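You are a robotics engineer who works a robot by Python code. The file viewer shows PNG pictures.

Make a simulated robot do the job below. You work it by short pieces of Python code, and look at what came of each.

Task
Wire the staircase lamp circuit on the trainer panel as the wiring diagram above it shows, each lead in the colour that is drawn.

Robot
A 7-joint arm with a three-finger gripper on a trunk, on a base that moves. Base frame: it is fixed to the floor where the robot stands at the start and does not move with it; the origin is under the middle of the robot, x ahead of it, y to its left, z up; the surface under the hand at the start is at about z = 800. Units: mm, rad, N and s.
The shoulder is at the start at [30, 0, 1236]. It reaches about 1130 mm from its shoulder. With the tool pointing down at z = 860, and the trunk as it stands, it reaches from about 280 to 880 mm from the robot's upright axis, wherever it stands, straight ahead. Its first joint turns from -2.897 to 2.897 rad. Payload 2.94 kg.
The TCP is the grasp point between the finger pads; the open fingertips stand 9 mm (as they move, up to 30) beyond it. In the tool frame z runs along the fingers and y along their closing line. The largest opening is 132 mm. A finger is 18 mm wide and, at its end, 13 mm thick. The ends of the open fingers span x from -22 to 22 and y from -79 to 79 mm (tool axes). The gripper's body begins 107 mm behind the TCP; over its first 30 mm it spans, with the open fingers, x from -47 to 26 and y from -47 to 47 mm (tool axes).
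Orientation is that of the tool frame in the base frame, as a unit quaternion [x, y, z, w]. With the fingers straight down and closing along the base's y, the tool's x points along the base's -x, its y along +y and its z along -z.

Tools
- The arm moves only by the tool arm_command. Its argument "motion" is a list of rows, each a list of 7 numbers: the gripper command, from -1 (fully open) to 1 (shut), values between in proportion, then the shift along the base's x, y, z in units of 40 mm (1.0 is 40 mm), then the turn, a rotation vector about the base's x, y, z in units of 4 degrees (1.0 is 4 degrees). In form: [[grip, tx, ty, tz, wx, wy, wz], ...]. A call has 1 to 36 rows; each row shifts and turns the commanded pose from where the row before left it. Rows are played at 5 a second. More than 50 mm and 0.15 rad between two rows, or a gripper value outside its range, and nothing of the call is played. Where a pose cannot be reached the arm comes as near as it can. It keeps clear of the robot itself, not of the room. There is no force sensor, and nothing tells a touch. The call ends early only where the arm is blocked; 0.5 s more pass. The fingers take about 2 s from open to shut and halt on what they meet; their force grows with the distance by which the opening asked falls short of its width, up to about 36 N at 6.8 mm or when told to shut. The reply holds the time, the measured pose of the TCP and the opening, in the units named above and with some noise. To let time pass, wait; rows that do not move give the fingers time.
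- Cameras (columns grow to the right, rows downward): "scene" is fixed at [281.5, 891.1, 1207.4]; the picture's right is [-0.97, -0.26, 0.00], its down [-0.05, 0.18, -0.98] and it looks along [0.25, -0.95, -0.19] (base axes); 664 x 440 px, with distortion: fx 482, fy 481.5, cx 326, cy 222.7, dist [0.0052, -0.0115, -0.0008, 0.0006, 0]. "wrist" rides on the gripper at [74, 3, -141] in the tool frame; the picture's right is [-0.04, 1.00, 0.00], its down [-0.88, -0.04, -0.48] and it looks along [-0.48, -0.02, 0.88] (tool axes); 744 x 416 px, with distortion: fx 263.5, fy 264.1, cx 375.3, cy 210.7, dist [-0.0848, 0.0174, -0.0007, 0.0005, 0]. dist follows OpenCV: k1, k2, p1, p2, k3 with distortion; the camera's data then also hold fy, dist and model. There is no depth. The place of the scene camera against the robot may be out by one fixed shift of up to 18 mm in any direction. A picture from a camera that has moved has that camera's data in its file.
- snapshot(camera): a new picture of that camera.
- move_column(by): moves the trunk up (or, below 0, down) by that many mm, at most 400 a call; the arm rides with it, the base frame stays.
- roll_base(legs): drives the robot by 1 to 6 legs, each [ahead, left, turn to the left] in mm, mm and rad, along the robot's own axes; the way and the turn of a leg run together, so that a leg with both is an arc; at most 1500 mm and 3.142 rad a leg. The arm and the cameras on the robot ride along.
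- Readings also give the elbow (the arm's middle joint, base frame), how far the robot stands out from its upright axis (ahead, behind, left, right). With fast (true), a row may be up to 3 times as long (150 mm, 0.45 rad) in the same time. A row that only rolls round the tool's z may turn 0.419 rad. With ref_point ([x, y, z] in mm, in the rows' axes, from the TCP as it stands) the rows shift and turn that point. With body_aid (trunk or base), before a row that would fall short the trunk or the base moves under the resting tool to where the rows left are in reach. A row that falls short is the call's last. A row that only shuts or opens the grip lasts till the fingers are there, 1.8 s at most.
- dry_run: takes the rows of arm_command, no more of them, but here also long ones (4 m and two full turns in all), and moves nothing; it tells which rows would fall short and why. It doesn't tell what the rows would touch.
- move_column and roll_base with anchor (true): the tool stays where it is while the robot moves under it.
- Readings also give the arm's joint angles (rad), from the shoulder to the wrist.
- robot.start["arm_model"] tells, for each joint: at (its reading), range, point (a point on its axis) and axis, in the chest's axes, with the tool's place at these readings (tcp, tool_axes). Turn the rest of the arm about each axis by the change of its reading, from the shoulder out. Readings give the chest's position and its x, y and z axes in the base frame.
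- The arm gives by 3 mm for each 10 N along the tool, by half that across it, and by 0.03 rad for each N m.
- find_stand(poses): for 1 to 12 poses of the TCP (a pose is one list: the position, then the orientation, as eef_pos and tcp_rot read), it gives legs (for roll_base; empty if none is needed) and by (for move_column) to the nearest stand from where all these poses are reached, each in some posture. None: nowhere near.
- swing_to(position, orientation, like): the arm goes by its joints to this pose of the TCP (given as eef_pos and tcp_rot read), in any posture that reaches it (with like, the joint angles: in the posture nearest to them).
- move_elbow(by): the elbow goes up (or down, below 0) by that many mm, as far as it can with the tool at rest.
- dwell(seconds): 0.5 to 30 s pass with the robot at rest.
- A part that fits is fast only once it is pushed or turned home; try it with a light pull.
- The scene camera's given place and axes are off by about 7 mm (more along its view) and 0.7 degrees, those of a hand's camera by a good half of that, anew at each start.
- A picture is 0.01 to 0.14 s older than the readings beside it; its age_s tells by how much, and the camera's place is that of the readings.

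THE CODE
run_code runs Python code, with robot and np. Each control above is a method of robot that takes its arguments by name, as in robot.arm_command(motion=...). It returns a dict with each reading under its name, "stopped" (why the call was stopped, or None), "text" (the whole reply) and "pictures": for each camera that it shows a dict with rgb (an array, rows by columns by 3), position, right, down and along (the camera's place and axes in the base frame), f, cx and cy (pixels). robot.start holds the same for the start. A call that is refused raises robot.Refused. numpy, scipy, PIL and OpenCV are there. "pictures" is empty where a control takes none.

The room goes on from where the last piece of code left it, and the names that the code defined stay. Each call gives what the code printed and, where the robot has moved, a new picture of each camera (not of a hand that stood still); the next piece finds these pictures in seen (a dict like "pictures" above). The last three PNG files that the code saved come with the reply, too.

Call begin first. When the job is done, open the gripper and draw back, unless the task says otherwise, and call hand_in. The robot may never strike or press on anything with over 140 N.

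Request:
begin()

```text
The code runs in /workdir/runs/start0.
clock: 0.0
eef_pos: [504.6, -132.2, 1210.8]
tcp_rot: [0.0, 1.0, 0.0, -0.001]
grip_width: 131.9
joint angles: [0.276, 0.021, 0.291, 1.801, 0.0, 1.026, -0.276]
elbow: [138.8, -32.3, 1660.2]
trunk travel left (down, up): [-300.0, 240.0]
robot x, y, heading: [2.7, -0.7, 0.003]
stands out: [563.0, 270.0, 272.0, 270.0]
chest position: [4.2, 0.2, 1235.5]
chest axes: [[1.0, 0.0, -0.0035], [0.0, 1.0, -0.0001], [0.0035, 0.0001, 1.0]]
at 0 s; pictures: scene, wrist
```

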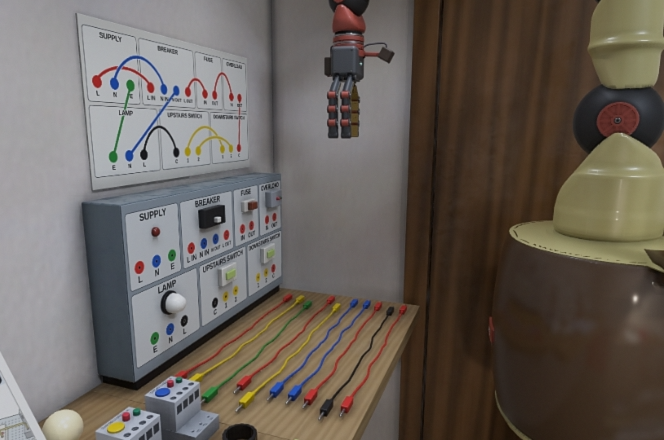

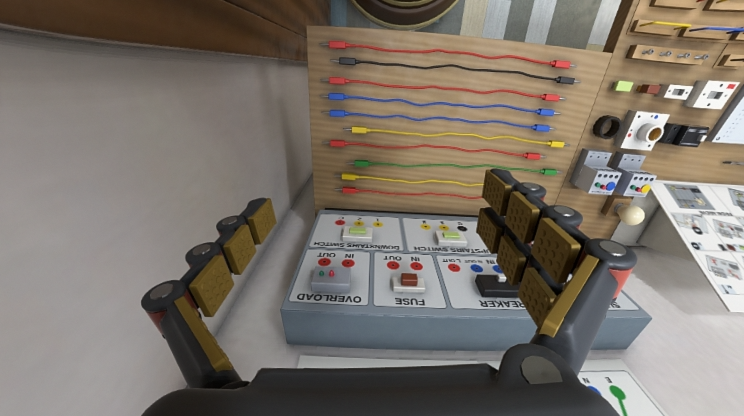

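```python
from PIL import Image
import cv2, json
s=robot.start
for k,v in s.items():
    if k not in('pictures','text'): print(k,v)
for n,p in s['pictures'].items():
    print(n,{k:v for k,v in p.items() if k!='rgb'})
im=s['pictures']['scene']['rgb']
Image.fromarray(im[0:220,60:290]).resize((230*5,220*5),Image.LANCZOS).save('a.png')
Image.fromarray(im[160:440,70:430]).resize((360*4,280*4),Image.LANCZOS).save('b.png')
Image.fromarray(s['pictures']['wrist']['rgb']).resize((744*2,416*2),Image.LANCZOS).save('c.png')
```

```text
stopped None
clock 0.0
eef_pos [504.6, -132.2, 1210.8]
tcp_rot [0.0, 1.0, 0.0, -0.001]
grip_width 131.9
joint angles [0.276, 0.021, 0.291, 1.801, 0.0, 1.026, -0.276]
elbow [138.8, -32.3, 1660.2]
trunk travel left (down, up) [-300.0, 240.0]
robot x, y, heading [2.7, -0.7, 0.003]
stands out [563.0, 270.0, 272.0, 270.0]
chest position [4.2, 0.2, 1235.5]
chest axes [[1.0, 0.0, -0.0035], [0.0, 1.0, -0.0001], [0.0035, 0.0001, 1.0]]
arm_model {'at': [0.27576, 0.02077, 0.29147, 1.80083, 0.0007, 1.02608, -0.27611], 'range': [[-2.86234, 2.86234], [-1.46608, 2.05949], [-0.45379, 1.65806], [0.03491, 2.56563], [-2.86234, 2.86234], [-2.00713, 2.00713], [-3.00197, 3.00197]], 'point': [[26.3, -0.1, -176.8], [25.6, -0.1, 1.2], [29.3, -1.4, 224.7], [132.7, -30.9, 425.1], [262.4, -67.5, 393.0], [494.2, -132.9, 249.0], [494.7, -132.9, 179.0]], 'axis': [[0.0035, 0.0001, -1.0], [0.2722, 0.9622, 0.001], [0.2722, 0.9622, 0.001], [0.2722, 0.9622, 0.001], [0.826, -0.2331, -0.5132], [0.2726, 0.9621, 0.0016], [0.0061, 0.0, -1.0]], 'slides': [False, False, False, False, False, False, False], 'tcp': [495.9, -133.0, -19.0], 'tool_axes': [[-1.0, 0.0, -0.0061], [0.0, 1.0, 0.0], [0.0061, 0.0, -1.0]]}
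scene {'position': array([ 281.5,  891.1, 1207.4]), 'right': array([-0.9668, -0.2554,  0.    ]), 'down': array([-0.0476,  0.1803, -0.9825]), 'along': array([ 0.2509, -0.9499, -0.1865]), 'f': 482.0, 'cx': 326.0, 'cy': 222.7, 'fy': 481.5, 'dist': array([ 0.0052, -0.0115, -0.0008,  0.0006,  0.    ]), 'model': 'radial', 'age_s': 0.099}
wrist {'position': array([ 430.6, -129.2, 1353.7]), 'right': array([4.330e-02, 9.991e-01, 3.000e-04]), 'down': array([ 0.8791, -0.0382,  0.4751]), 'along': array([ 0.4746, -0.0204, -0.88  ]), 'f': 263.5, 'cx': 375.3, 'cy': 210.7, 'fy': 264.1, 'dist': array([-0.0848,  0.0174, -0.0007,  0.0005,  0.    ]), 'model': 'radial', 'age_s': 0.093}
at 0 s; pictures: a.png, b.png, c.png
```

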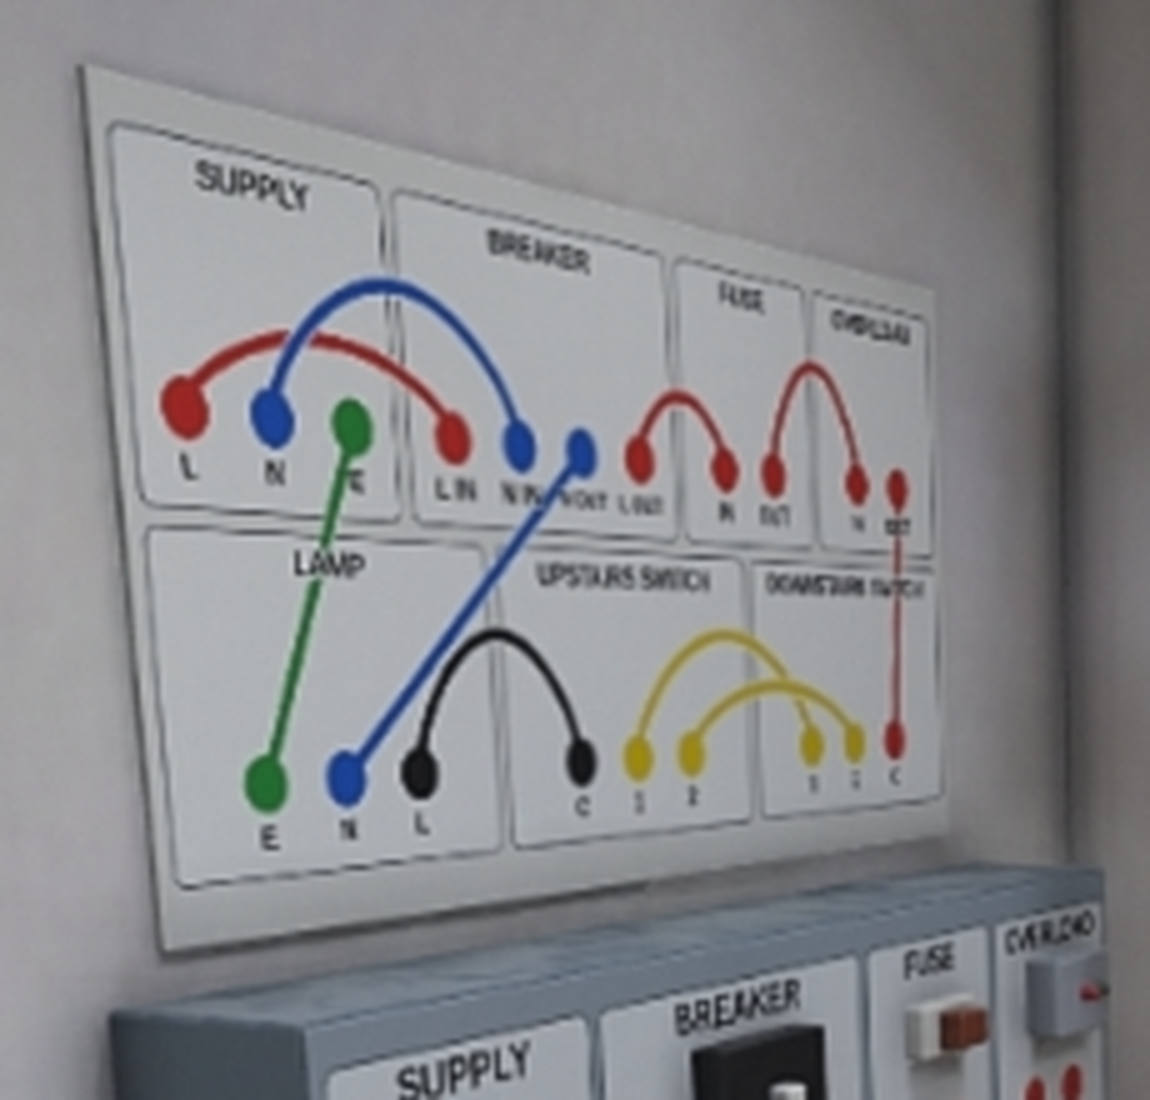

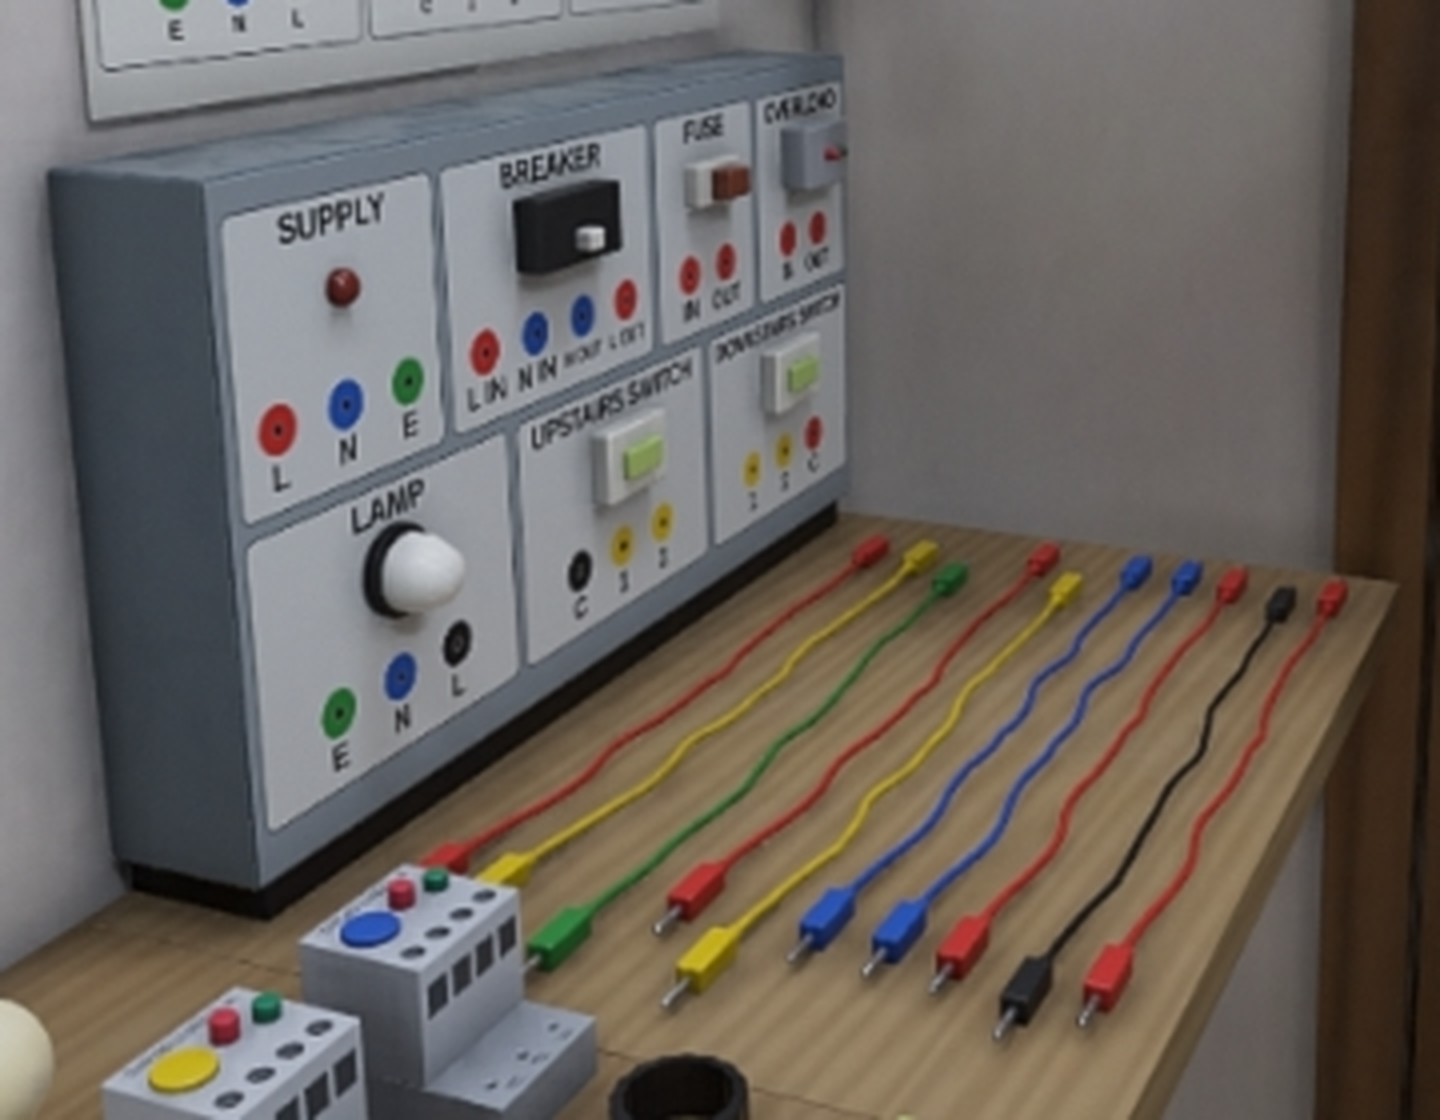

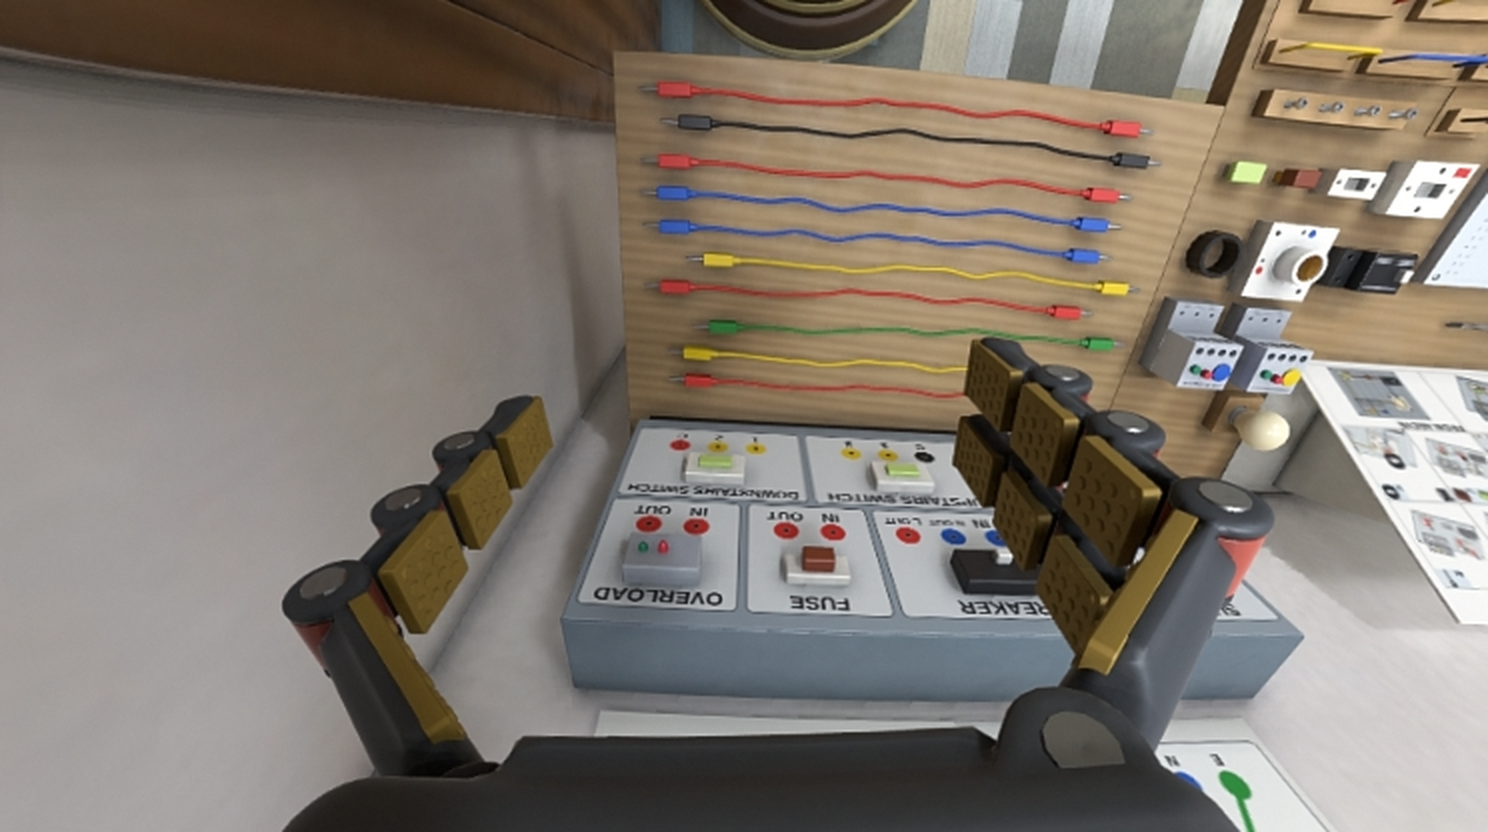

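```python
import time, pickle
from scipy.spatial.transform import Rotation as Rot
from scipy.optimize import least_squares
np.set_printoptions(precision=2,suppress=True,linewidth=160)
def Kof(p): return np.array([[p['f'],0,p['cx']],[0,p['fy'],p['cy']],[0,0,1.]])
def Rc(p): return np.stack([p['right'],p['down'],p['along']],1)
def ray(p,uv):
    x=cv2.undistortPointsIter(np.array(uv,float).reshape(-1,1,2),Kof(p),np.array(p['dist']),None,None,(3,50,1e-9)).reshape(-1,2)
    d=np.c_[x,np.ones(len(x))]@Rc(p).T
    d/=np.linalg.norm(d,axis=1)[:,None]
    return d[0] if np.ndim(uv)==1 else d
def proj(p,X):
    X=np.array(X,float); one=X.ndim==1
    c=(X.reshape(-1,3)-p['position'])@Rc(p)
    x=c[:,0]/c[:,2];y=c[:,1]/c[:,2];k1,k2,p1,p2,k3=p['dist'];r2=x*x+y*y
    f=1+k1*r2+k2*r2*r2+k3*r2**3
    u=p['f']*(x*f+2*p1*x*y+p2*(r2+2*x*x))+p['cx'];v=p['fy']*(y*f+p1*(r2+2*y*y)+2*p2*x*y)+p['cy']
    o=np.c_[u,v]
    return o[0] if one else o
def tri(obs):
    A=np.zeros((3,3));b=np.zeros(3)
    for p,uv in obs:
        d=ray(p,uv);M=np.eye(3)-np.outer(d,d);A+=M;b+=M@p['position']
    X=np.linalg.solve(A,b)
    return X,[np.linalg.norm(proj(p,X)-uv).round(1) for p,uv in obs]
def hit(p,uv,ax,val):
    d=ray(p,uv);t=(val-p['position'][ax])/d[...,ax]
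    return p['position']+d*np.asarray(t)[...,None]
S0=s['pictures']['scene'];W0=s['pictures']['wrist']
sb=lambda u,v:(70+u/4-.375,160+v/4-.375)
wc=lambda u,v:(u/2-.25,v/2-.25)
for n,a,b in [('ovOUT',(818,228),(648,523)),('ovIN',(788,239),(696,526)),('fuseIN',(690,276),(833,532)),('LOUT',(625,299),(908,535)),('dC',(814,433),(680,445)),('uC',(580,570),(925,457)),('redL',(1107,978),(1123,128)),('redR',(1332,596),(675,89)),('greenL',(560,936),(1099,344)),('red0R',(870,551),(698,380)),('tabcorner',(1398,583),(614,52)),('pantop',(843,57),(562,617))]:
    print(n,tri([(S0,sb(*a)),(W0,wc(*b))]))
```

```text
ovOUT (array([ 714.87, -230.76,  997.42]), [np.float64(0.9), np.float64(1.4)])
ovIN (array([ 718.98, -189.66,  997.7 ]), [np.float64(1.1), np.float64(1.6)])
fuseIN (array([730.35, -71.86, 997.58]), [np.float64(1.4), np.float64(1.9)])
LOUT (array([736.98,  -5.98, 997.96]), [np.float64(1.5), np.float64(1.9)])
dC (array([ 715.76, -218.51,  866.55]), [np.float64(0.8), np.float64(1.0)])
uC (array([741.42,  47.25, 867.26]), [np.float64(1.5), np.float64(1.4)])
redL (array([423.76, 232.13, 796.37]), [np.float64(0.2), np.float64(0.2)])
redR (array([ 381.87, -197.05,  796.59]), [np.float64(0.2), np.float64(0.3)])
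greenL (array([642.92, 259.74, 798.29]), [np.float64(2.0), np.float64(1.5)])
red0R (array([ 672.22, -201.04,  797.07]), [np.float64(0.4), np.float64(0.5)])
tabcorner (array([ 347.4 , -251.04,  788.44]), [np.float64(0.1), np.float64(0.1)])
pantop (array([ 711.67, -273.31, 1101.8 ]), [np.float64(0.9), np.float64(1.8)])
at 0 s; pictures: none, as the robot has not moved
```

```python
UP=np.array([0,0,1.])
class St: pass
st=St(); st.p=np.array(s['eef_pos'],float); st.R=Rot.from_quat(s['tcp_rot']); st.g=-1.; st.r=s
def Rt(yaw,t,roll=0):
    y,t,ro=np.radians([yaw,t,roll])
    a=np.array([np.cos(y),np.sin(y),0]);z=np.sin(t)*a-np.cos(t)*UP;x=-np.cos(t)*a-np.sin(t)*UP
    return Rot.from_rotvec(a*ro)*Rot.from_matrix(np.stack([x,np.cross(z,x),z],1))
def gw(w): return float(np.clip(1-2*w/132.,-1,1))
def rows_to(p0,R0,p1,R1,g,v,w):
    d=np.array(p1,float)-p0; rv=(R1*R0.inv()).as_rotvec()
    n=int(max(1,np.ceil(np.linalg.norm(d)/v),np.ceil(np.linalg.norm(rv)/w)))
    return [[g,*(d/n/40),*(np.degrees(rv)/n/4)] for _ in range(n)]
def meas(r=None):
    r=r or st.r
    return np.array(r['eef_pos'],float),Rot.from_quat(r['tcp_rot'])
def play(rows,**kw):
    for i in range(0,len(rows),36):
        r=robot.arm_command(motion=[[float(x) for x in q] for q in rows[i:i+36]],**kw); st.r=r
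        if r['stopped']:
            print('STOPPED',r['stopped'],r['text']); st.p,st.R=meas(r); return r
    return r
def path(wps,v=35,w=0.12,g=None,quiet=False,**kw):
    if g is not None: st.g=g
    rows=[];p,R=st.p,st.R
    for q in wps:
        p1=np.array(q[0],float) if q[0] is not None else p; R1=q[1] if q[1] is not None else R
        rows+=rows_to(p,R,p1,R1,st.g,q[2] if len(q)>2 else v,w);p,R=p1,R1
    st.p,st.R=p,R
    r=play(rows,**kw)
    mp,mR=meas(r)
    if not quiet: print('at',mp,'err',mp-p,'rot',np.degrees((mR*R.inv()).as_rotvec()),'w',r['grip_width'],'q',r['joint angles'])
    return r
def go(p=None,R=None,**kw): return path([(p,R)],**kw)
def grip(g,n=1):
    st.g=g; r=play([[g,0,0,0,0,0,0]]*n); print('grip',r['grip_width']); return r
def crop(im,box,k,name=None):
    x0,y0,x1,y1=[int(b) for b in box]
    o=Image.fromarray(im).crop((x0,y0,x1,y1)).resize(((x1-x0)*k,(y1-y0)*k),Image.BICUBIC)
    if name:o.save(name)
    return o
r=go([390,480,1150],Rt(14.8,0)); print(r['text'])
G={}
G['open']=r
r=grip(gw(14),3); G['w14']=r; print(r['text'])
crop(r['pictures']['scene']['rgb'],(200,0,480,280),4,'a.png')
crop(r['pictures']['wrist']['rgb'],(250,130,500,416),4,'b.png')
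```

```text
at [ 388.2  478.3 1152.3] err [-1.8 -1.7  2.3] rot [ 0.01 -0.11  0.02] w 131.9 q [-0.929, 0.276, 0.316, 1.552, -0.002, 0.991, 0.672]
clock: 4.8
eef_pos: [388.2, 478.3, 1152.3]
tcp_rot: [-0.129, 0.992, 0.0, 0.001]
grip_width: 131.9
joint angles: [-0.929, 0.276, 0.316, 1.552, -0.002, 0.991, 0.672]
elbow: [162.0, 176.1, 1614.9]
joints allow a turn about the tool's z of: [2.269, -3.665]
trunk travel left (down, up): [-300.0, 240.0]
robot x, y, heading: [2.7, -0.7, 0.003]
stands out: [450.0, 270.0, 569.0, 270.0]
chest position: [3.6, 5.4, 1235.0]
chest axes: [[1.0, 0.0, -0.003], [0.0, 1.0, -0.0043], [0.003, 0.0043, 1.0]]
grip 13.6
clock: 7.8
eef_pos: [388.0, 477.6, 1152.8]
tcp_rot: [-0.129, 0.992, -0.001, 0.0]
grip_width: 13.6
joint angles: [-0.93, 0.276, 0.316, 1.552, -0.005, 0.993, 0.675]
elbow: [162.0, 176.1, 1614.9]
joints allow a turn about the tool's z of: [2.269, -3.665]
trunk travel left (down, up): [-300.0, 240.0]
robot x, y, heading: [2.7, -0.7, 0.003]
stands out: [450.0, 270.0, 543.0, 270.0]
chest position: [3.8, 5.5, 1235.0]
chest axes: [[1.0, 0.0, -0.0031], [0.0, 1.0, -0.0043], [0.0031, 0.0043, 1.0]]
Traceback (most recent call last):
  File "code3", line 46, in <module>
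    crop(r['pictures']['scene']['rgb'],(200,0,480,280),4,'a.png')
         ~~~~~~~~~~~~~^^^^^^^^^
KeyError: 'scene'
at 8 s; pictures: scene, wrist
```

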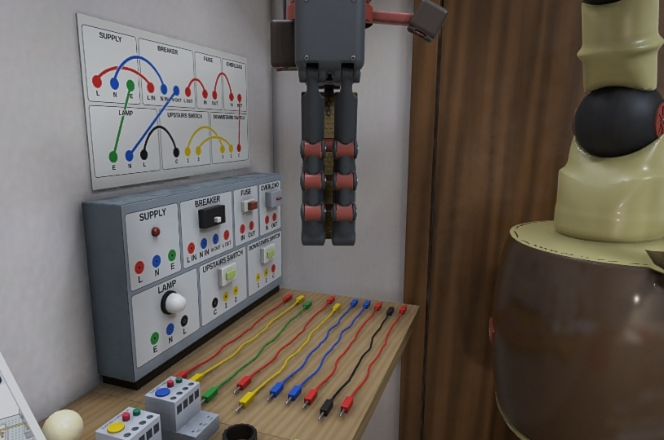

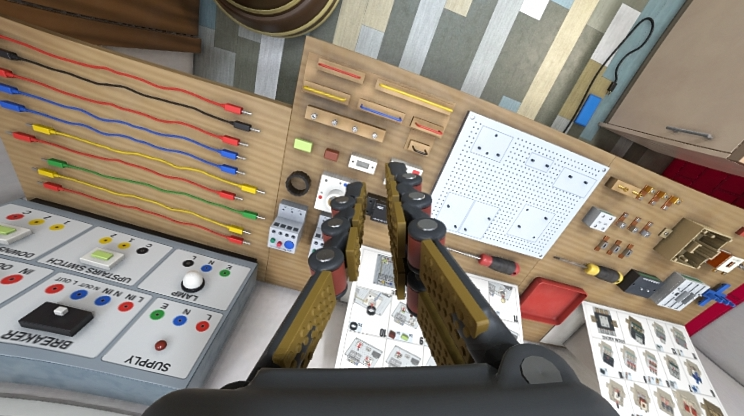

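```python
def snap(c='wrist'):
    r=robot.snapshot(camera=c); p=dict(r['pictures'][c])
    if 'eef_pos' in r: p['tp'],p['tR']=meas(r); p['w']=r['grip_width']
    else: p['tp'],p['tR']=meas(); p['w']=st.r['grip_width']
    return p
r=robot.snapshot(camera='scene'); print(r['text']); print(r.keys())
A1=snap('scene');A1w=snap()
def draw(p,pts,box,k,name=None,col=(0,255,255)):
    o=np.array(crop(p['rgb'],box,k))
    for X in pts:
        u=proj(p,X);c=((u-np.array(box[:2])+.5)*k-.5)
        cv2.drawMarker(o,(int(round(c[0])),int(round(c[1]))),col,cv2.MARKER_CROSS,9,1)
    if name: Image.fromarray(o).save(name)
    return o
T=lambda p,X:p['tp']+p['tR'].apply(X)
draw(A1,[T(A1,[0,20,z]) for z in range(-120,31,10)]+[T(A1,[x,20,0]) for x in (-22,22)],(250,0,460,270),4,'a.png')
go(None,Rt(14.8+90,0))
A2=snap('scene');A2w=snap()
draw(A2,[T(A2,[0,0,z]) for z in range(-120,31,10)]+[T(A2,[0,y,0]) for y in (-20,20)],(230,0,440,270),4,'b.png')
draw(A2w,[T(A2w,[0,0,z]) for z in range(-30,31,10)],(290,140,460,330),5,'c.png')
```

```text
taken
dict_keys(['stopped', 'text', 'taken', 'pictures'])
at [ 388.7  478.3 1151.3] err [-1.3 -1.7  1.3] rot [0.23 0.11 0.15] w 13.6 q [-0.925, 0.271, 0.326, 1.546, 0.005, 0.99, -0.908]
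at 11 s; pictures: scene, wrist, a.png, b.png, c.png
```

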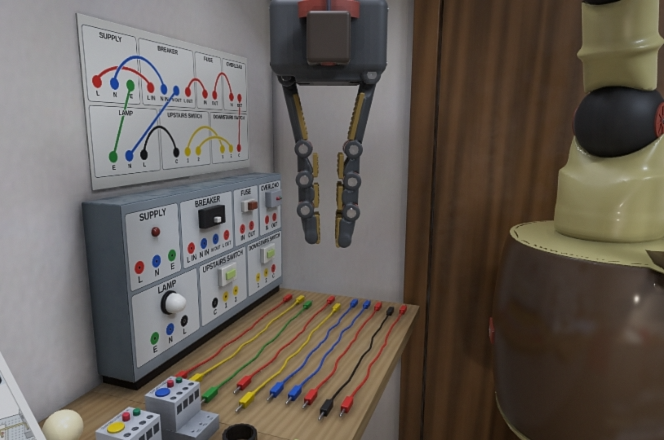

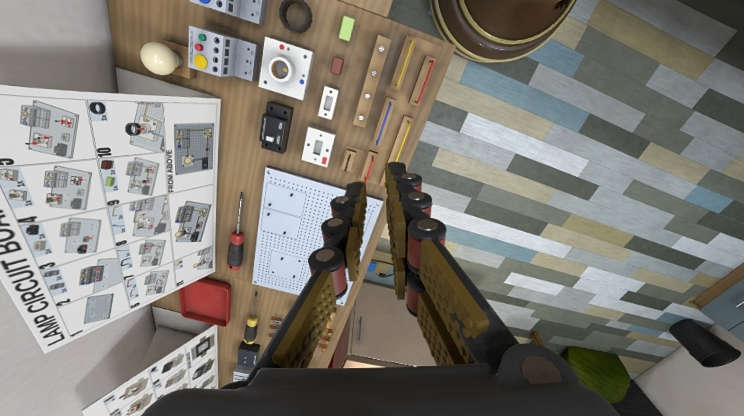

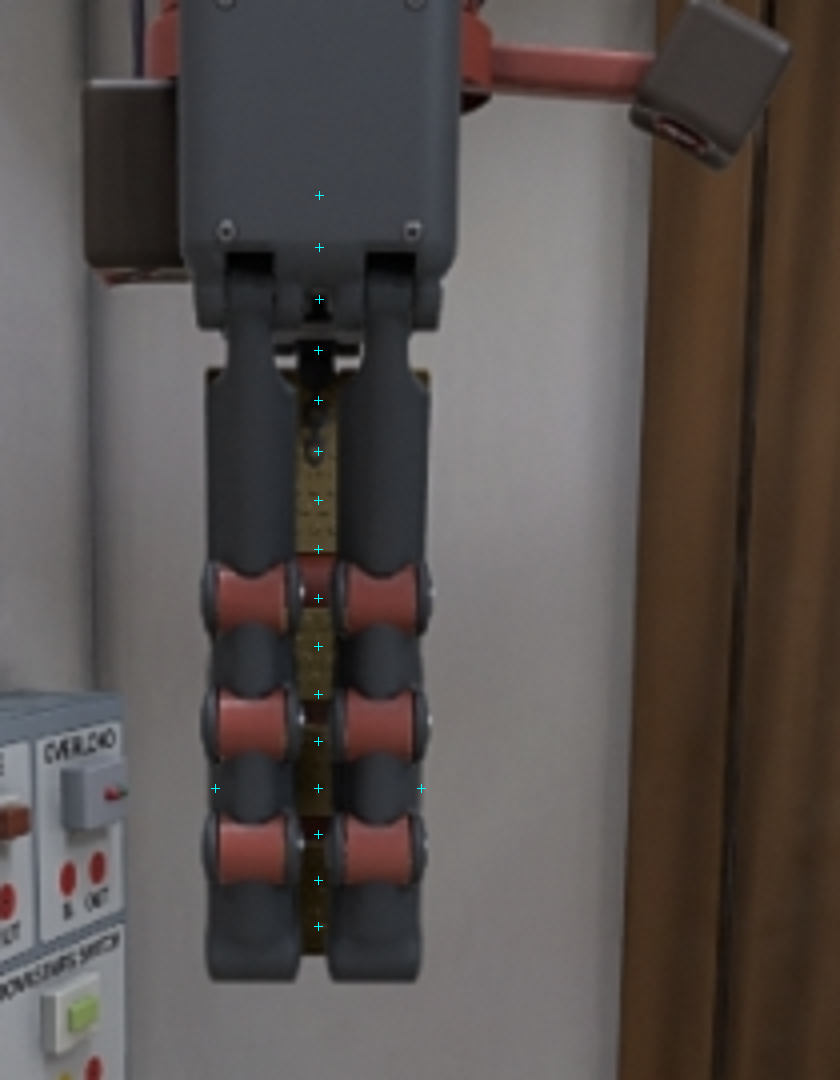

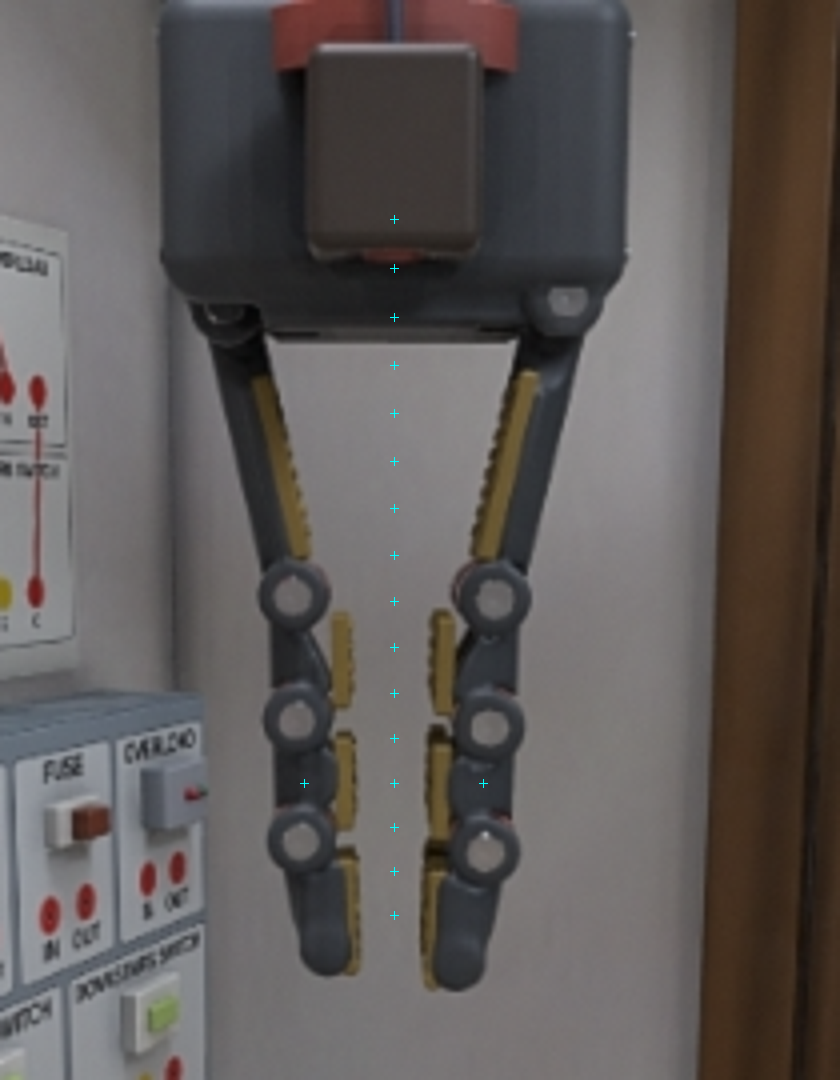

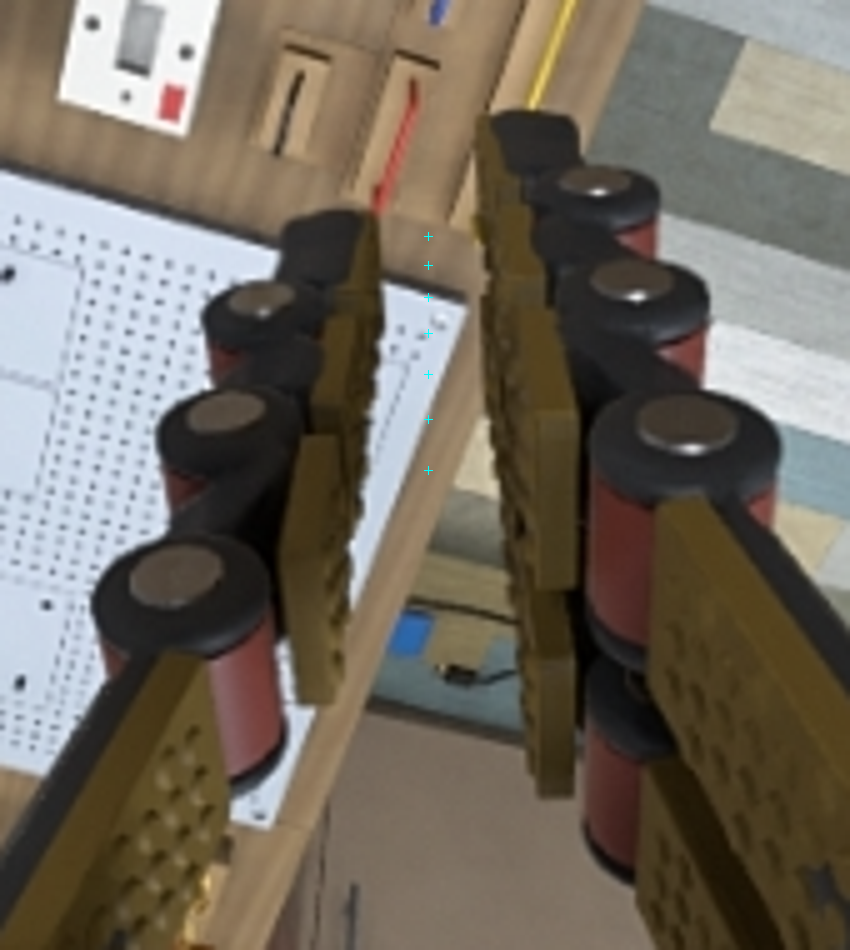

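```python
YAW=-5.5
def setframe(yaw,x0):
    global YAW,Nn,Ll,O0
    YAW=yaw;y=np.radians(yaw);Nn=np.array([np.cos(y),np.sin(y),0]);Ll=np.array([-np.sin(y),np.cos(y),0]);O0=np.array([x0,0,0.])
setframe(-5.5,737.5)
def P(d,l,z): return O0-d*Nn+l*Ll+z*UP
def iP(X):
    X=np.array(X,float)-O0
    return np.stack([-X@Nn,X@Ll,X[...,2]],-1)
def dry(wps,p=None,R=None):
    rows=[];p=st.p if p is None else p;R=st.R if R is None else R
    for q in wps:
        p1=np.array(q[0],float) if q[0] is not None else p; R1=q[1] if q[1] is not None else R
        rows+=rows_to(p,R,p1,R1,st.g,1000,1.5);p,R=p1,R1
    r=robot.dry_run(motion=[[float(x) for x in q] for q in rows]); print(r['text']); return r
grip(-1)
go([480,200,1200],Rt(YAW,0))
dry([(P(110,20,1230),Rt(YAW,62)),(P(110,20,1000),Rt(YAW,60)),(P(110,-130,900),Rt(YAW,60)),(P(110,250,900),Rt(YAW,60))])
```

```text
grip 131.3
at [ 477.8  198.1 1202.4] err [-2.2 -1.9  2.4] rot [-0.12 -0.11 -0.23] w 131.3 q [-0.421, -0.012, 0.351, 1.791, -0.003, 1.005, 0.52]
would fall short: row 3, 4 (row 3: joint 5, 7 at its end (1 is at the shoulder); short by 156.0 mm and 0.017 rad; another posture of the arm reaches the last pose; with body_aid the robot looks for a place from which the rows are in reach)
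at 17 s; pictures: scene, wrist
```

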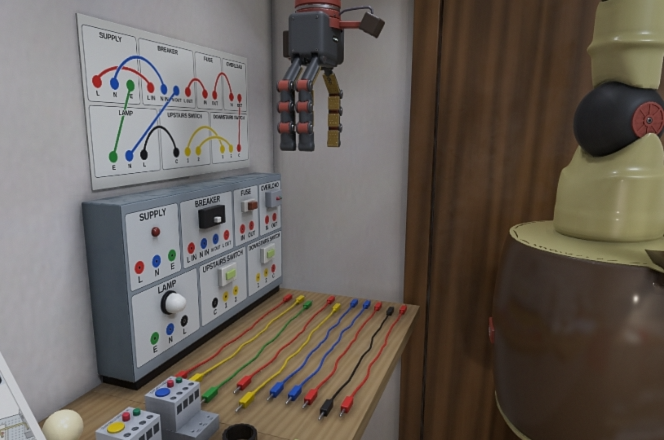

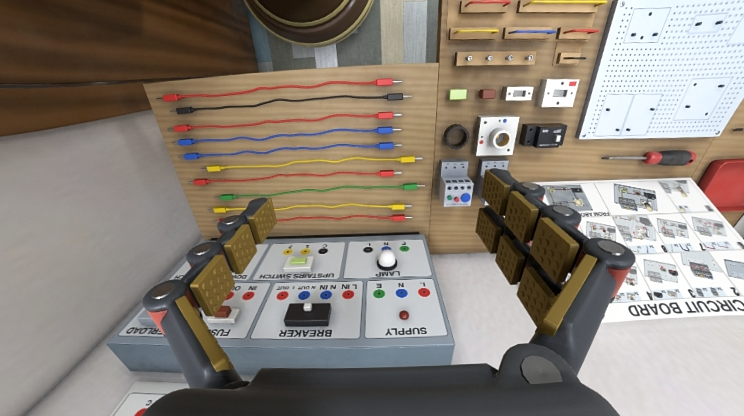

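```python
V=[]
V.append(snap())
go(P(110,20,1240),Rt(YAW,50)); V.append(snap())
Image.fromarray(V[-1]['rgb'][::-1,::-1]).resize((744*2,416*2),Image.LANCZOS).save('a.png')
AM=s['arm_model']
def fk(q,chest=None,pts=False):
    R=np.eye(3);t=np.zeros(3);J=[]
    for i in range(7):
        a=np.array(AM['axis'][i]);a=a/np.linalg.norm(a);c=np.array(AM['point'][i])
        J.append((R@c+t,R@a))
        Ri=Rot.from_rotvec(a*(q[i]-AM['at'][i])).as_matrix()
        t=t+R@(c-Ri@c);R=R@Ri
    ch=np.array(st.r['chest position']) if chest is None else np.array(chest)
    p=R@np.array(AM['tcp'])+t+ch; Rm=Rot.from_matrix(R@np.array(AM['tool_axes']).T)
    if pts: return p,Rm,[(c+ch,a) for c,a in J]
    return p,Rm
print(fk(st.r['joint angles'])[0],st.r['eef_pos'])
RG=np.array(AM['range'])
def ik(p,R,q0,chest=None,q3=0.33):
    def f(q):
        a,b=fk(q,chest);return np.r_[(a-p)/100,(b*R.inv()).as_rotvec()*3,0.05*(q[2]-q3)]
    o=least_squares(f,np.clip(q0,RG[:,0]+1e-3,RG[:,1]-1e-3),bounds=(RG[:,0],RG[:,1]))
    return o.x,np.linalg.norm(o.fun[:6])*100
for dz in (-300,-150,0,240):
    print('trunk',dz)
    for l,z,t in [(-230,867,45),(0,867,45),(250,867,45),(-230,998,45),(0,998,45),(250,998,45),(0,867,30)]:
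        q,e=ik(P(45,l,z+20),Rt(YAW,t),[0,.3,.3,1.5,0,.3,0],[4,0,1235.5+dz]);print('  ',l,z,t,q,round(e,1))
```

```text
at [ 624.2   27.2 1241.7] err [-5.72 -3.25  1.7 ] rot [-0.12 -0.25 -0.24] w 131.3 q [-0.119, -0.471, 0.904, 1.761, -1.11, 0.187, 1.244]
[ 621.23   26.42 1245.74] [624.2, 27.2, 1241.7]
trunk -300
   -230 867 45 [ 0.43  0.15  0.33  1.87  1.42  0.23 -1.66] 0.0
   0 867 45 [-0.05  0.11  0.33  1.93 -1.66  0.1   1.76] 0.0
   250 867 45 [-0.5   0.29  0.33  1.66 -1.18  0.44  1.59] 0.0
   -230 998 45 [ 0.43  0.    0.33  1.72  0.61  0.41 -0.81] 0.0
   0 998 45 [-0.05 -0.05  0.33  1.78 -0.33  0.32  0.41] 0.0
   250 998 45 [-0.5   0.15  0.33  1.51 -0.77  0.6   1.12] 0.0
   0 867 30 [-0.03  0.16  0.33  1.73 -0.16  0.41  0.26] 0.0
trunk -150
   -230 867 45 [ 0.43  0.42  0.33  1.92 -0.69 -0.37  0.42] 0.0
   0 867 45 [-0.05  0.4   0.33  1.99  0.29 -0.36 -0.17] 0.0
   250 867 45 [-0.5   0.52  0.33  1.71 -1.82  0.42  2.28] 0.0
   -230 998 45 [ 0.43  0.18  0.33  1.88  1.61  0.23 -1.85] 0.0
   0 998 45 [-0.05  0.14  0.33  1.94 -2.06  0.11  2.16] 0.0
   250 998 45 [-0.5   0.31  0.33  1.67 -1.25  0.43  1.67] 0.0
   0 867 30 [-0.03  0.39  0.33  1.82 -0.66  0.1   0.77] 0.0
trunk 0
   -230 867 45 [ 0.43  0.75  0.33  1.85 -0.43 -0.58  0.12] 0.0
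   0 867 45 [-0.05  0.73  0.33  1.91  0.18 -0.62 -0.04] 0.0
   250 867 45 [-0.5   0.81  0.33  1.64 -2.21  0.52  2.73] 0.0
   -230 998 45 [ 0.43  0.46  0.33  1.92 -0.63 -0.4   0.36] 0.0
   0 998 45 [-0.05  0.44  0.33  1.99  0.26 -0.4  -0.14] 0.0
   250 998 45 [-0.5   0.55  0.33  1.71 -1.88  0.43  2.36] 0.0
   0 867 30 [-0.03  0.68  0.33  1.79  0.35 -0.19 -0.23] 0.0
trunk 240
   -230 867 45 [ 0.43  1.29  0.33  1.48 -0.35 -0.74  0.02] 0.0
   0 867 45 [-0.05  1.29  0.33  1.54  0.14 -0.79  0.  ] 0.0
   250 867 45 [-0.5   1.33  0.33  1.26  0.76 -0.61 -0.21] 0.0
   -230 998 45 [ 0.43  0.99  0.33  1.72 -0.37 -0.69  0.05] 0.0
   0 998 45 [-0.05  0.99  0.33  1.78  0.15 -0.74 -0.01] 0.0
   250 998 45 [-0.5   1.04  0.33  1.51  0.8  -0.58 -0.27] 0.0
   0 867 30 [-0.03  1.21  0.33  1.47  0.17 -0.39 -0.04] 0.0
at 20 s; pictures: scene, wrist, a.png
```

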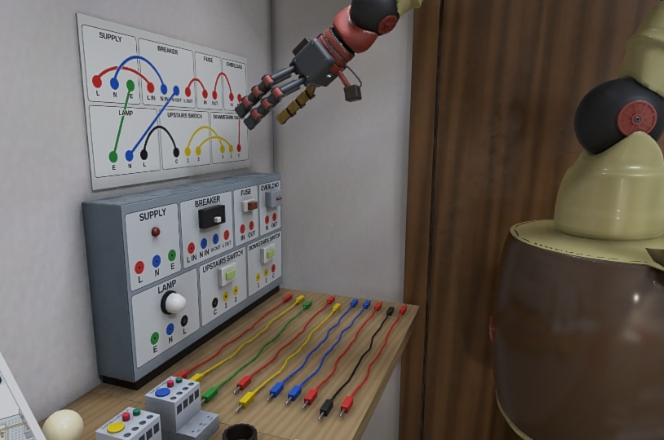

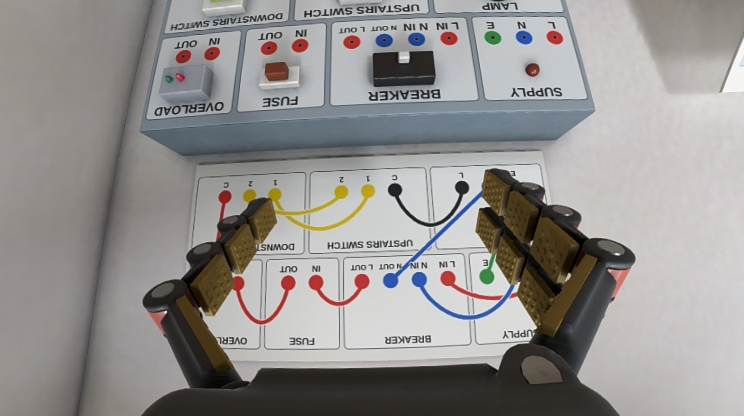

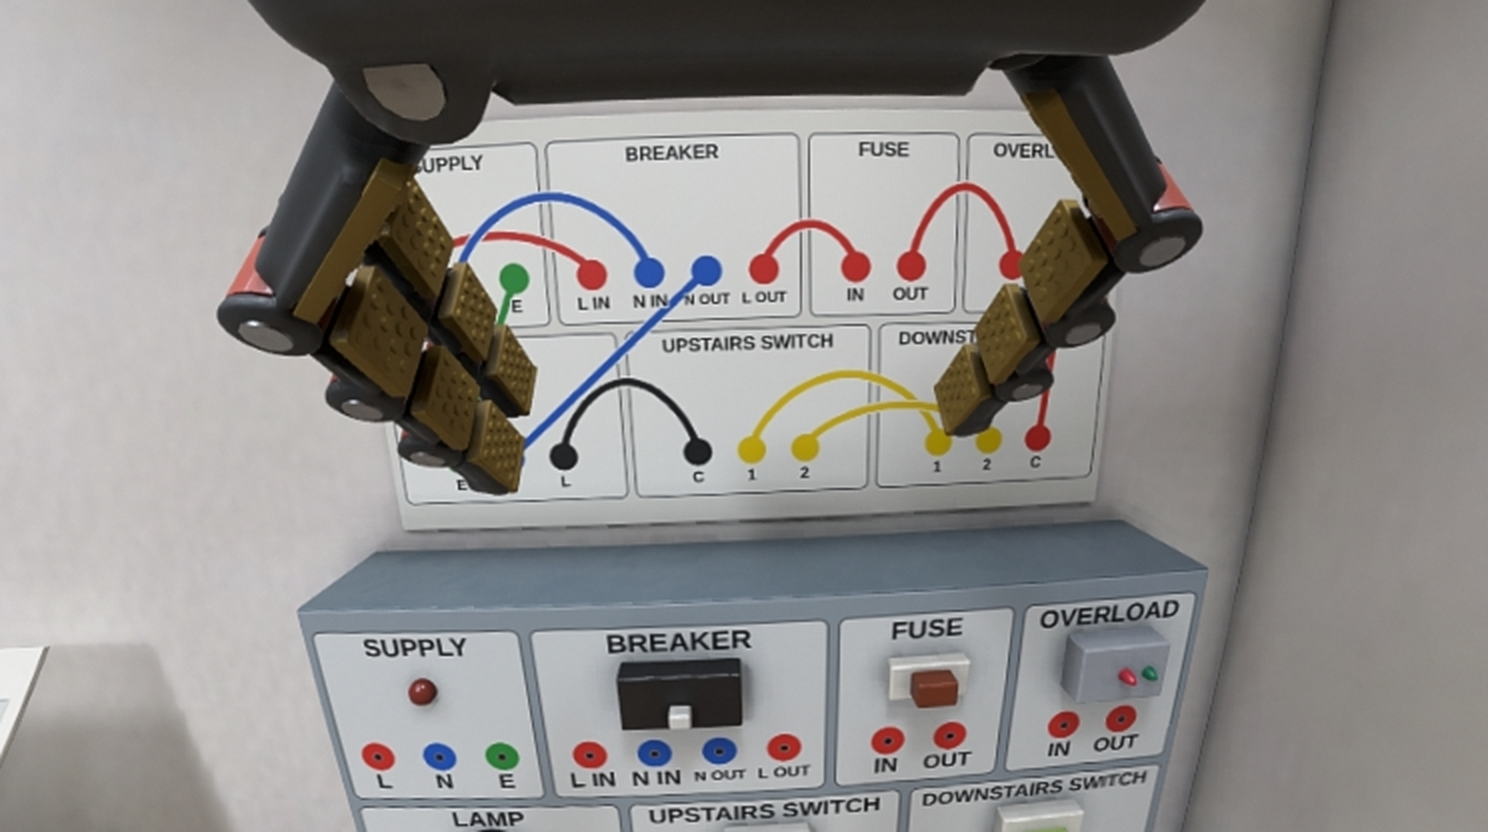

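```python
go(P(200,0,1100),Rt(YAW,20))
r=robot.move_column(by=220); st.r=r; print(r['text']); st.p,st.R=meas(r)
for d,l,z,yaw,t in [(60,-200,820,-90,35),(350,-200,820,-90,35),(60,230,820,90,35),(350,230,820,90,35),(200,0,820,0,35),(200,0,820,130,35),(200,0,820,-130,35),(45,250,1020,0,35),(45,0,1020,0,35),(45,-230,1020,0,35),(45,0,890,0,35),(150,0,1000,0,40)]:
    q,e=ik(P(d,l,z),Rt(YAW+yaw,t),[0,1.2,.3,1.5,-np.radians(yaw)*-1,-.5,0]);print('  ',d,l,z,yaw,t,q,round(e,1))
```

```text
at [ 534.8   15.7 1103.1] err [-3.62 -3.47  3.1 ] rot [-0.21 -0.29 -0.01] w 131.3 q [-0.058, 0.087, 0.22, 2.192, -0.187, 0.293, 0.323]
clock: 25.1
eef_pos: [535.0, 14.5, 1323.2]
tcp_rot: [0.048, 0.983, -0.011, 0.175]
grip_width: 131.3
joint angles: [-0.056, 0.122, 0.145, 2.231, -0.185, 0.297, 0.319]
elbow: [156.2, 7.6, 1880.9]
trunk travel left (down, up): [-520.0, 20.0]
robot x, y, heading: [2.7, -0.7, 0.003]
stands out: [566.0, 270.0, 274.0, 270.0]
chest position: [4.7, 2.1, 1453.5]
chest axes: [[1.0, 0.0, -0.0034], [0.0, 1.0, -0.0011], [0.0034, 0.0011, 1.0]]
   60 -200 820 -90 35 [ 0.08  1.6  -0.18  1.57 -1.72  0.59 -3.  ] 77.8
   350 -200 820 -90 35 [ 0.04  1.33  0.33  1.78 -1.92  0.66 -2.64] 0.0
   60 230 820 90 35 [-0.12  1.47  0.33  0.86 -2.02 -0.67  0.82] 0.0
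   350 230 820 90 35 [-0.29  1.32  0.33  1.72 -0.93 -0.73 -0.33] 0.0
   200 0 820 0 35 [-0.09  1.33  0.33  1.78  0.14 -0.9   0.07] 0.0
   200 0 820 130 35 [ 0.22  1.58 -0.18  1.61  0.89  0.65  3.  ] 59.3
   200 0 820 -130 35 [-0.03  1.51 -0.18  1.72 -2.86 -0.33 -0.95] 169.9
   45 250 1020 0 35 [-0.46  0.95  0.33  1.49  1.09 -0.35 -0.59] 0.0
   45 0 1020 0 35 [-0.03  0.88  0.33  1.76  0.18 -0.43 -0.05] 0.0
   45 -230 1020 0 35 [ 0.41  0.9   0.33  1.69 -0.47 -0.4   0.18] 0.0
   45 0 890 0 35 [-0.03  1.17  0.33  1.55  0.15 -0.52 -0.02] 0.0
   150 0 1000 0 40 [-0.07  0.93  0.33  2.03  0.15 -0.84  0.03] 0.0
at 25 s; pictures: scene, wrist
```

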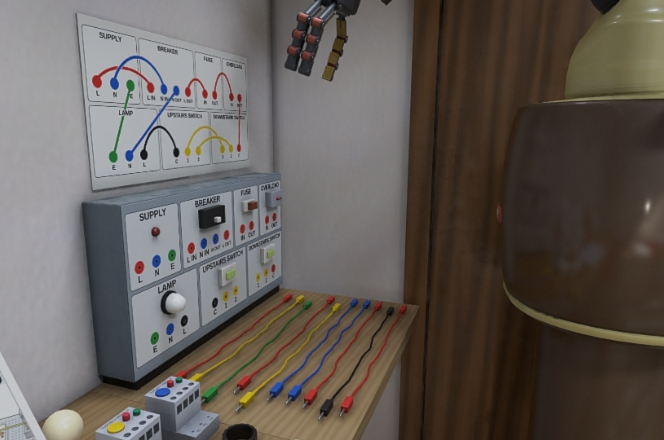

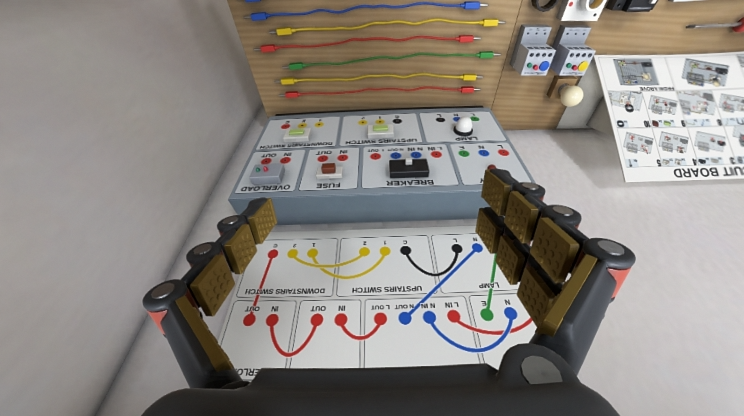

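```python
def swing(p,R,like):
    r=robot.swing_to(position=[float(x) for x in p],orientation=[float(x) for x in R.as_quat()],like=[float(x) for x in like]); st.r=r
    st.p=np.array(p,float);st.R=R;print(r['text']);return r
q,e=ik(P(150,0,1020),Rt(YAW,40),[-0.07,.93,.33,2.03,.15,-.84,.03]);print(q,e)
swing(P(150,0,1020),Rt(YAW,40),q)
V=[];
def dsnap():
    st.r=robot.dwell(seconds=0.5); return snap()
V.append(dsnap())
for d,l,z,yaw,t in [(80,0,1000,0,40),(80,-130,1000,-10,40),(80,-130,900,0,45),(80,0,900,0,45),(110,170,900,0,50),(100,190,1000,0,45)]:
    go(P(d,l,z),Rt(YAW+yaw,t)); V.append(dsnap())
def sheet(ims,name,cols=2,k=1):
    h,w=ims[0].shape[:2];n=len(ims);rows=(n+cols-1)//cols
    o=np.zeros((rows*h,cols*w,3),np.uint8)
    for i,m in enumerate(ims): o[i//cols*h:(i//cols+1)*h,i%cols*w:(i%cols+1)*w]=m
    Image.fromarray(o).resize((int(cols*w*k),int(rows*h*k))).save(name)
sheet([v['rgb'] for v in V[:6]],'a.png')
```

```text
[-0.07  0.88  0.33  2.06  0.15 -0.81  0.03] 2.7539103699633333e-13
clock: 28.1
eef_pos: [589.5, 13.8, 1020.0]
tcp_rot: [0.044, 0.939, -0.018, 0.341]
grip_width: 131.3
joint angles: [-0.077, 0.822, 0.504, 1.934, 0.154, -0.819, 0.026]
elbow: [417.3, 31.0, 1645.0]
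trunk travel left (down, up): [-520.0, 20.0]
robot x, y, heading: [2.7, -0.7, 0.003]
stands out: [619.0, 270.0, 274.0, 270.0]
chest position: [7.9, 2.4, 1476.7]
chest axes: [[1.0, 0.0, -0.0052], [0.0, 1.0, -0.0013], [0.0052, 0.0013, 1.0]]
at [659.2   9.5 999.6] err [ 1.33  1.83 -0.4 ] rot [-0.21  0.09  0.06] w 131.3 q [-0.054, 0.911, 0.445, 1.768, 0.155, -0.686, -0.007]
at [ 646.9 -120.7  999.7] err [ 1.49  1.03 -0.3 ] rot [-0.04  0.1   0.18] w 131.3 q [0.166, 0.901, 0.469, 1.759, 0.105, -0.689, -0.002]
at [ 644.  -119.2  900.4] err [-1.41  2.53  0.4 ] rot [-0.19 -0.11 -0.04] w 131.3 q [0.234, 1.141, 0.524, 1.555, -0.124, -0.871, -0.017]
at [659.1  11.2 896.6] err [ 1.23  3.53 -3.4 ] rot [-0.25  0.05 -0.19] w 131.3 q [-0.065, 1.143, 0.536, 1.531, 0.154, -0.859, 0.012]
at [646.  178.  895.7] err [ 1.7  -1.76 -4.3 ] rot [-0.06 -0.25 -0.09] w 131.3 q [-0.449, 1.187, 0.536, 1.456, 0.529, -0.913, 0.028]
at [656.7 196.7 995.7] err [ 0.53 -2.01 -4.3 ] rot [-0.02 -0.07  0.16] w 131.3 q [-0.454, 0.937, 0.501, 1.63, 0.585, -0.73, -0.052]
at 40 s; pictures: scene, wrist, a.png
```

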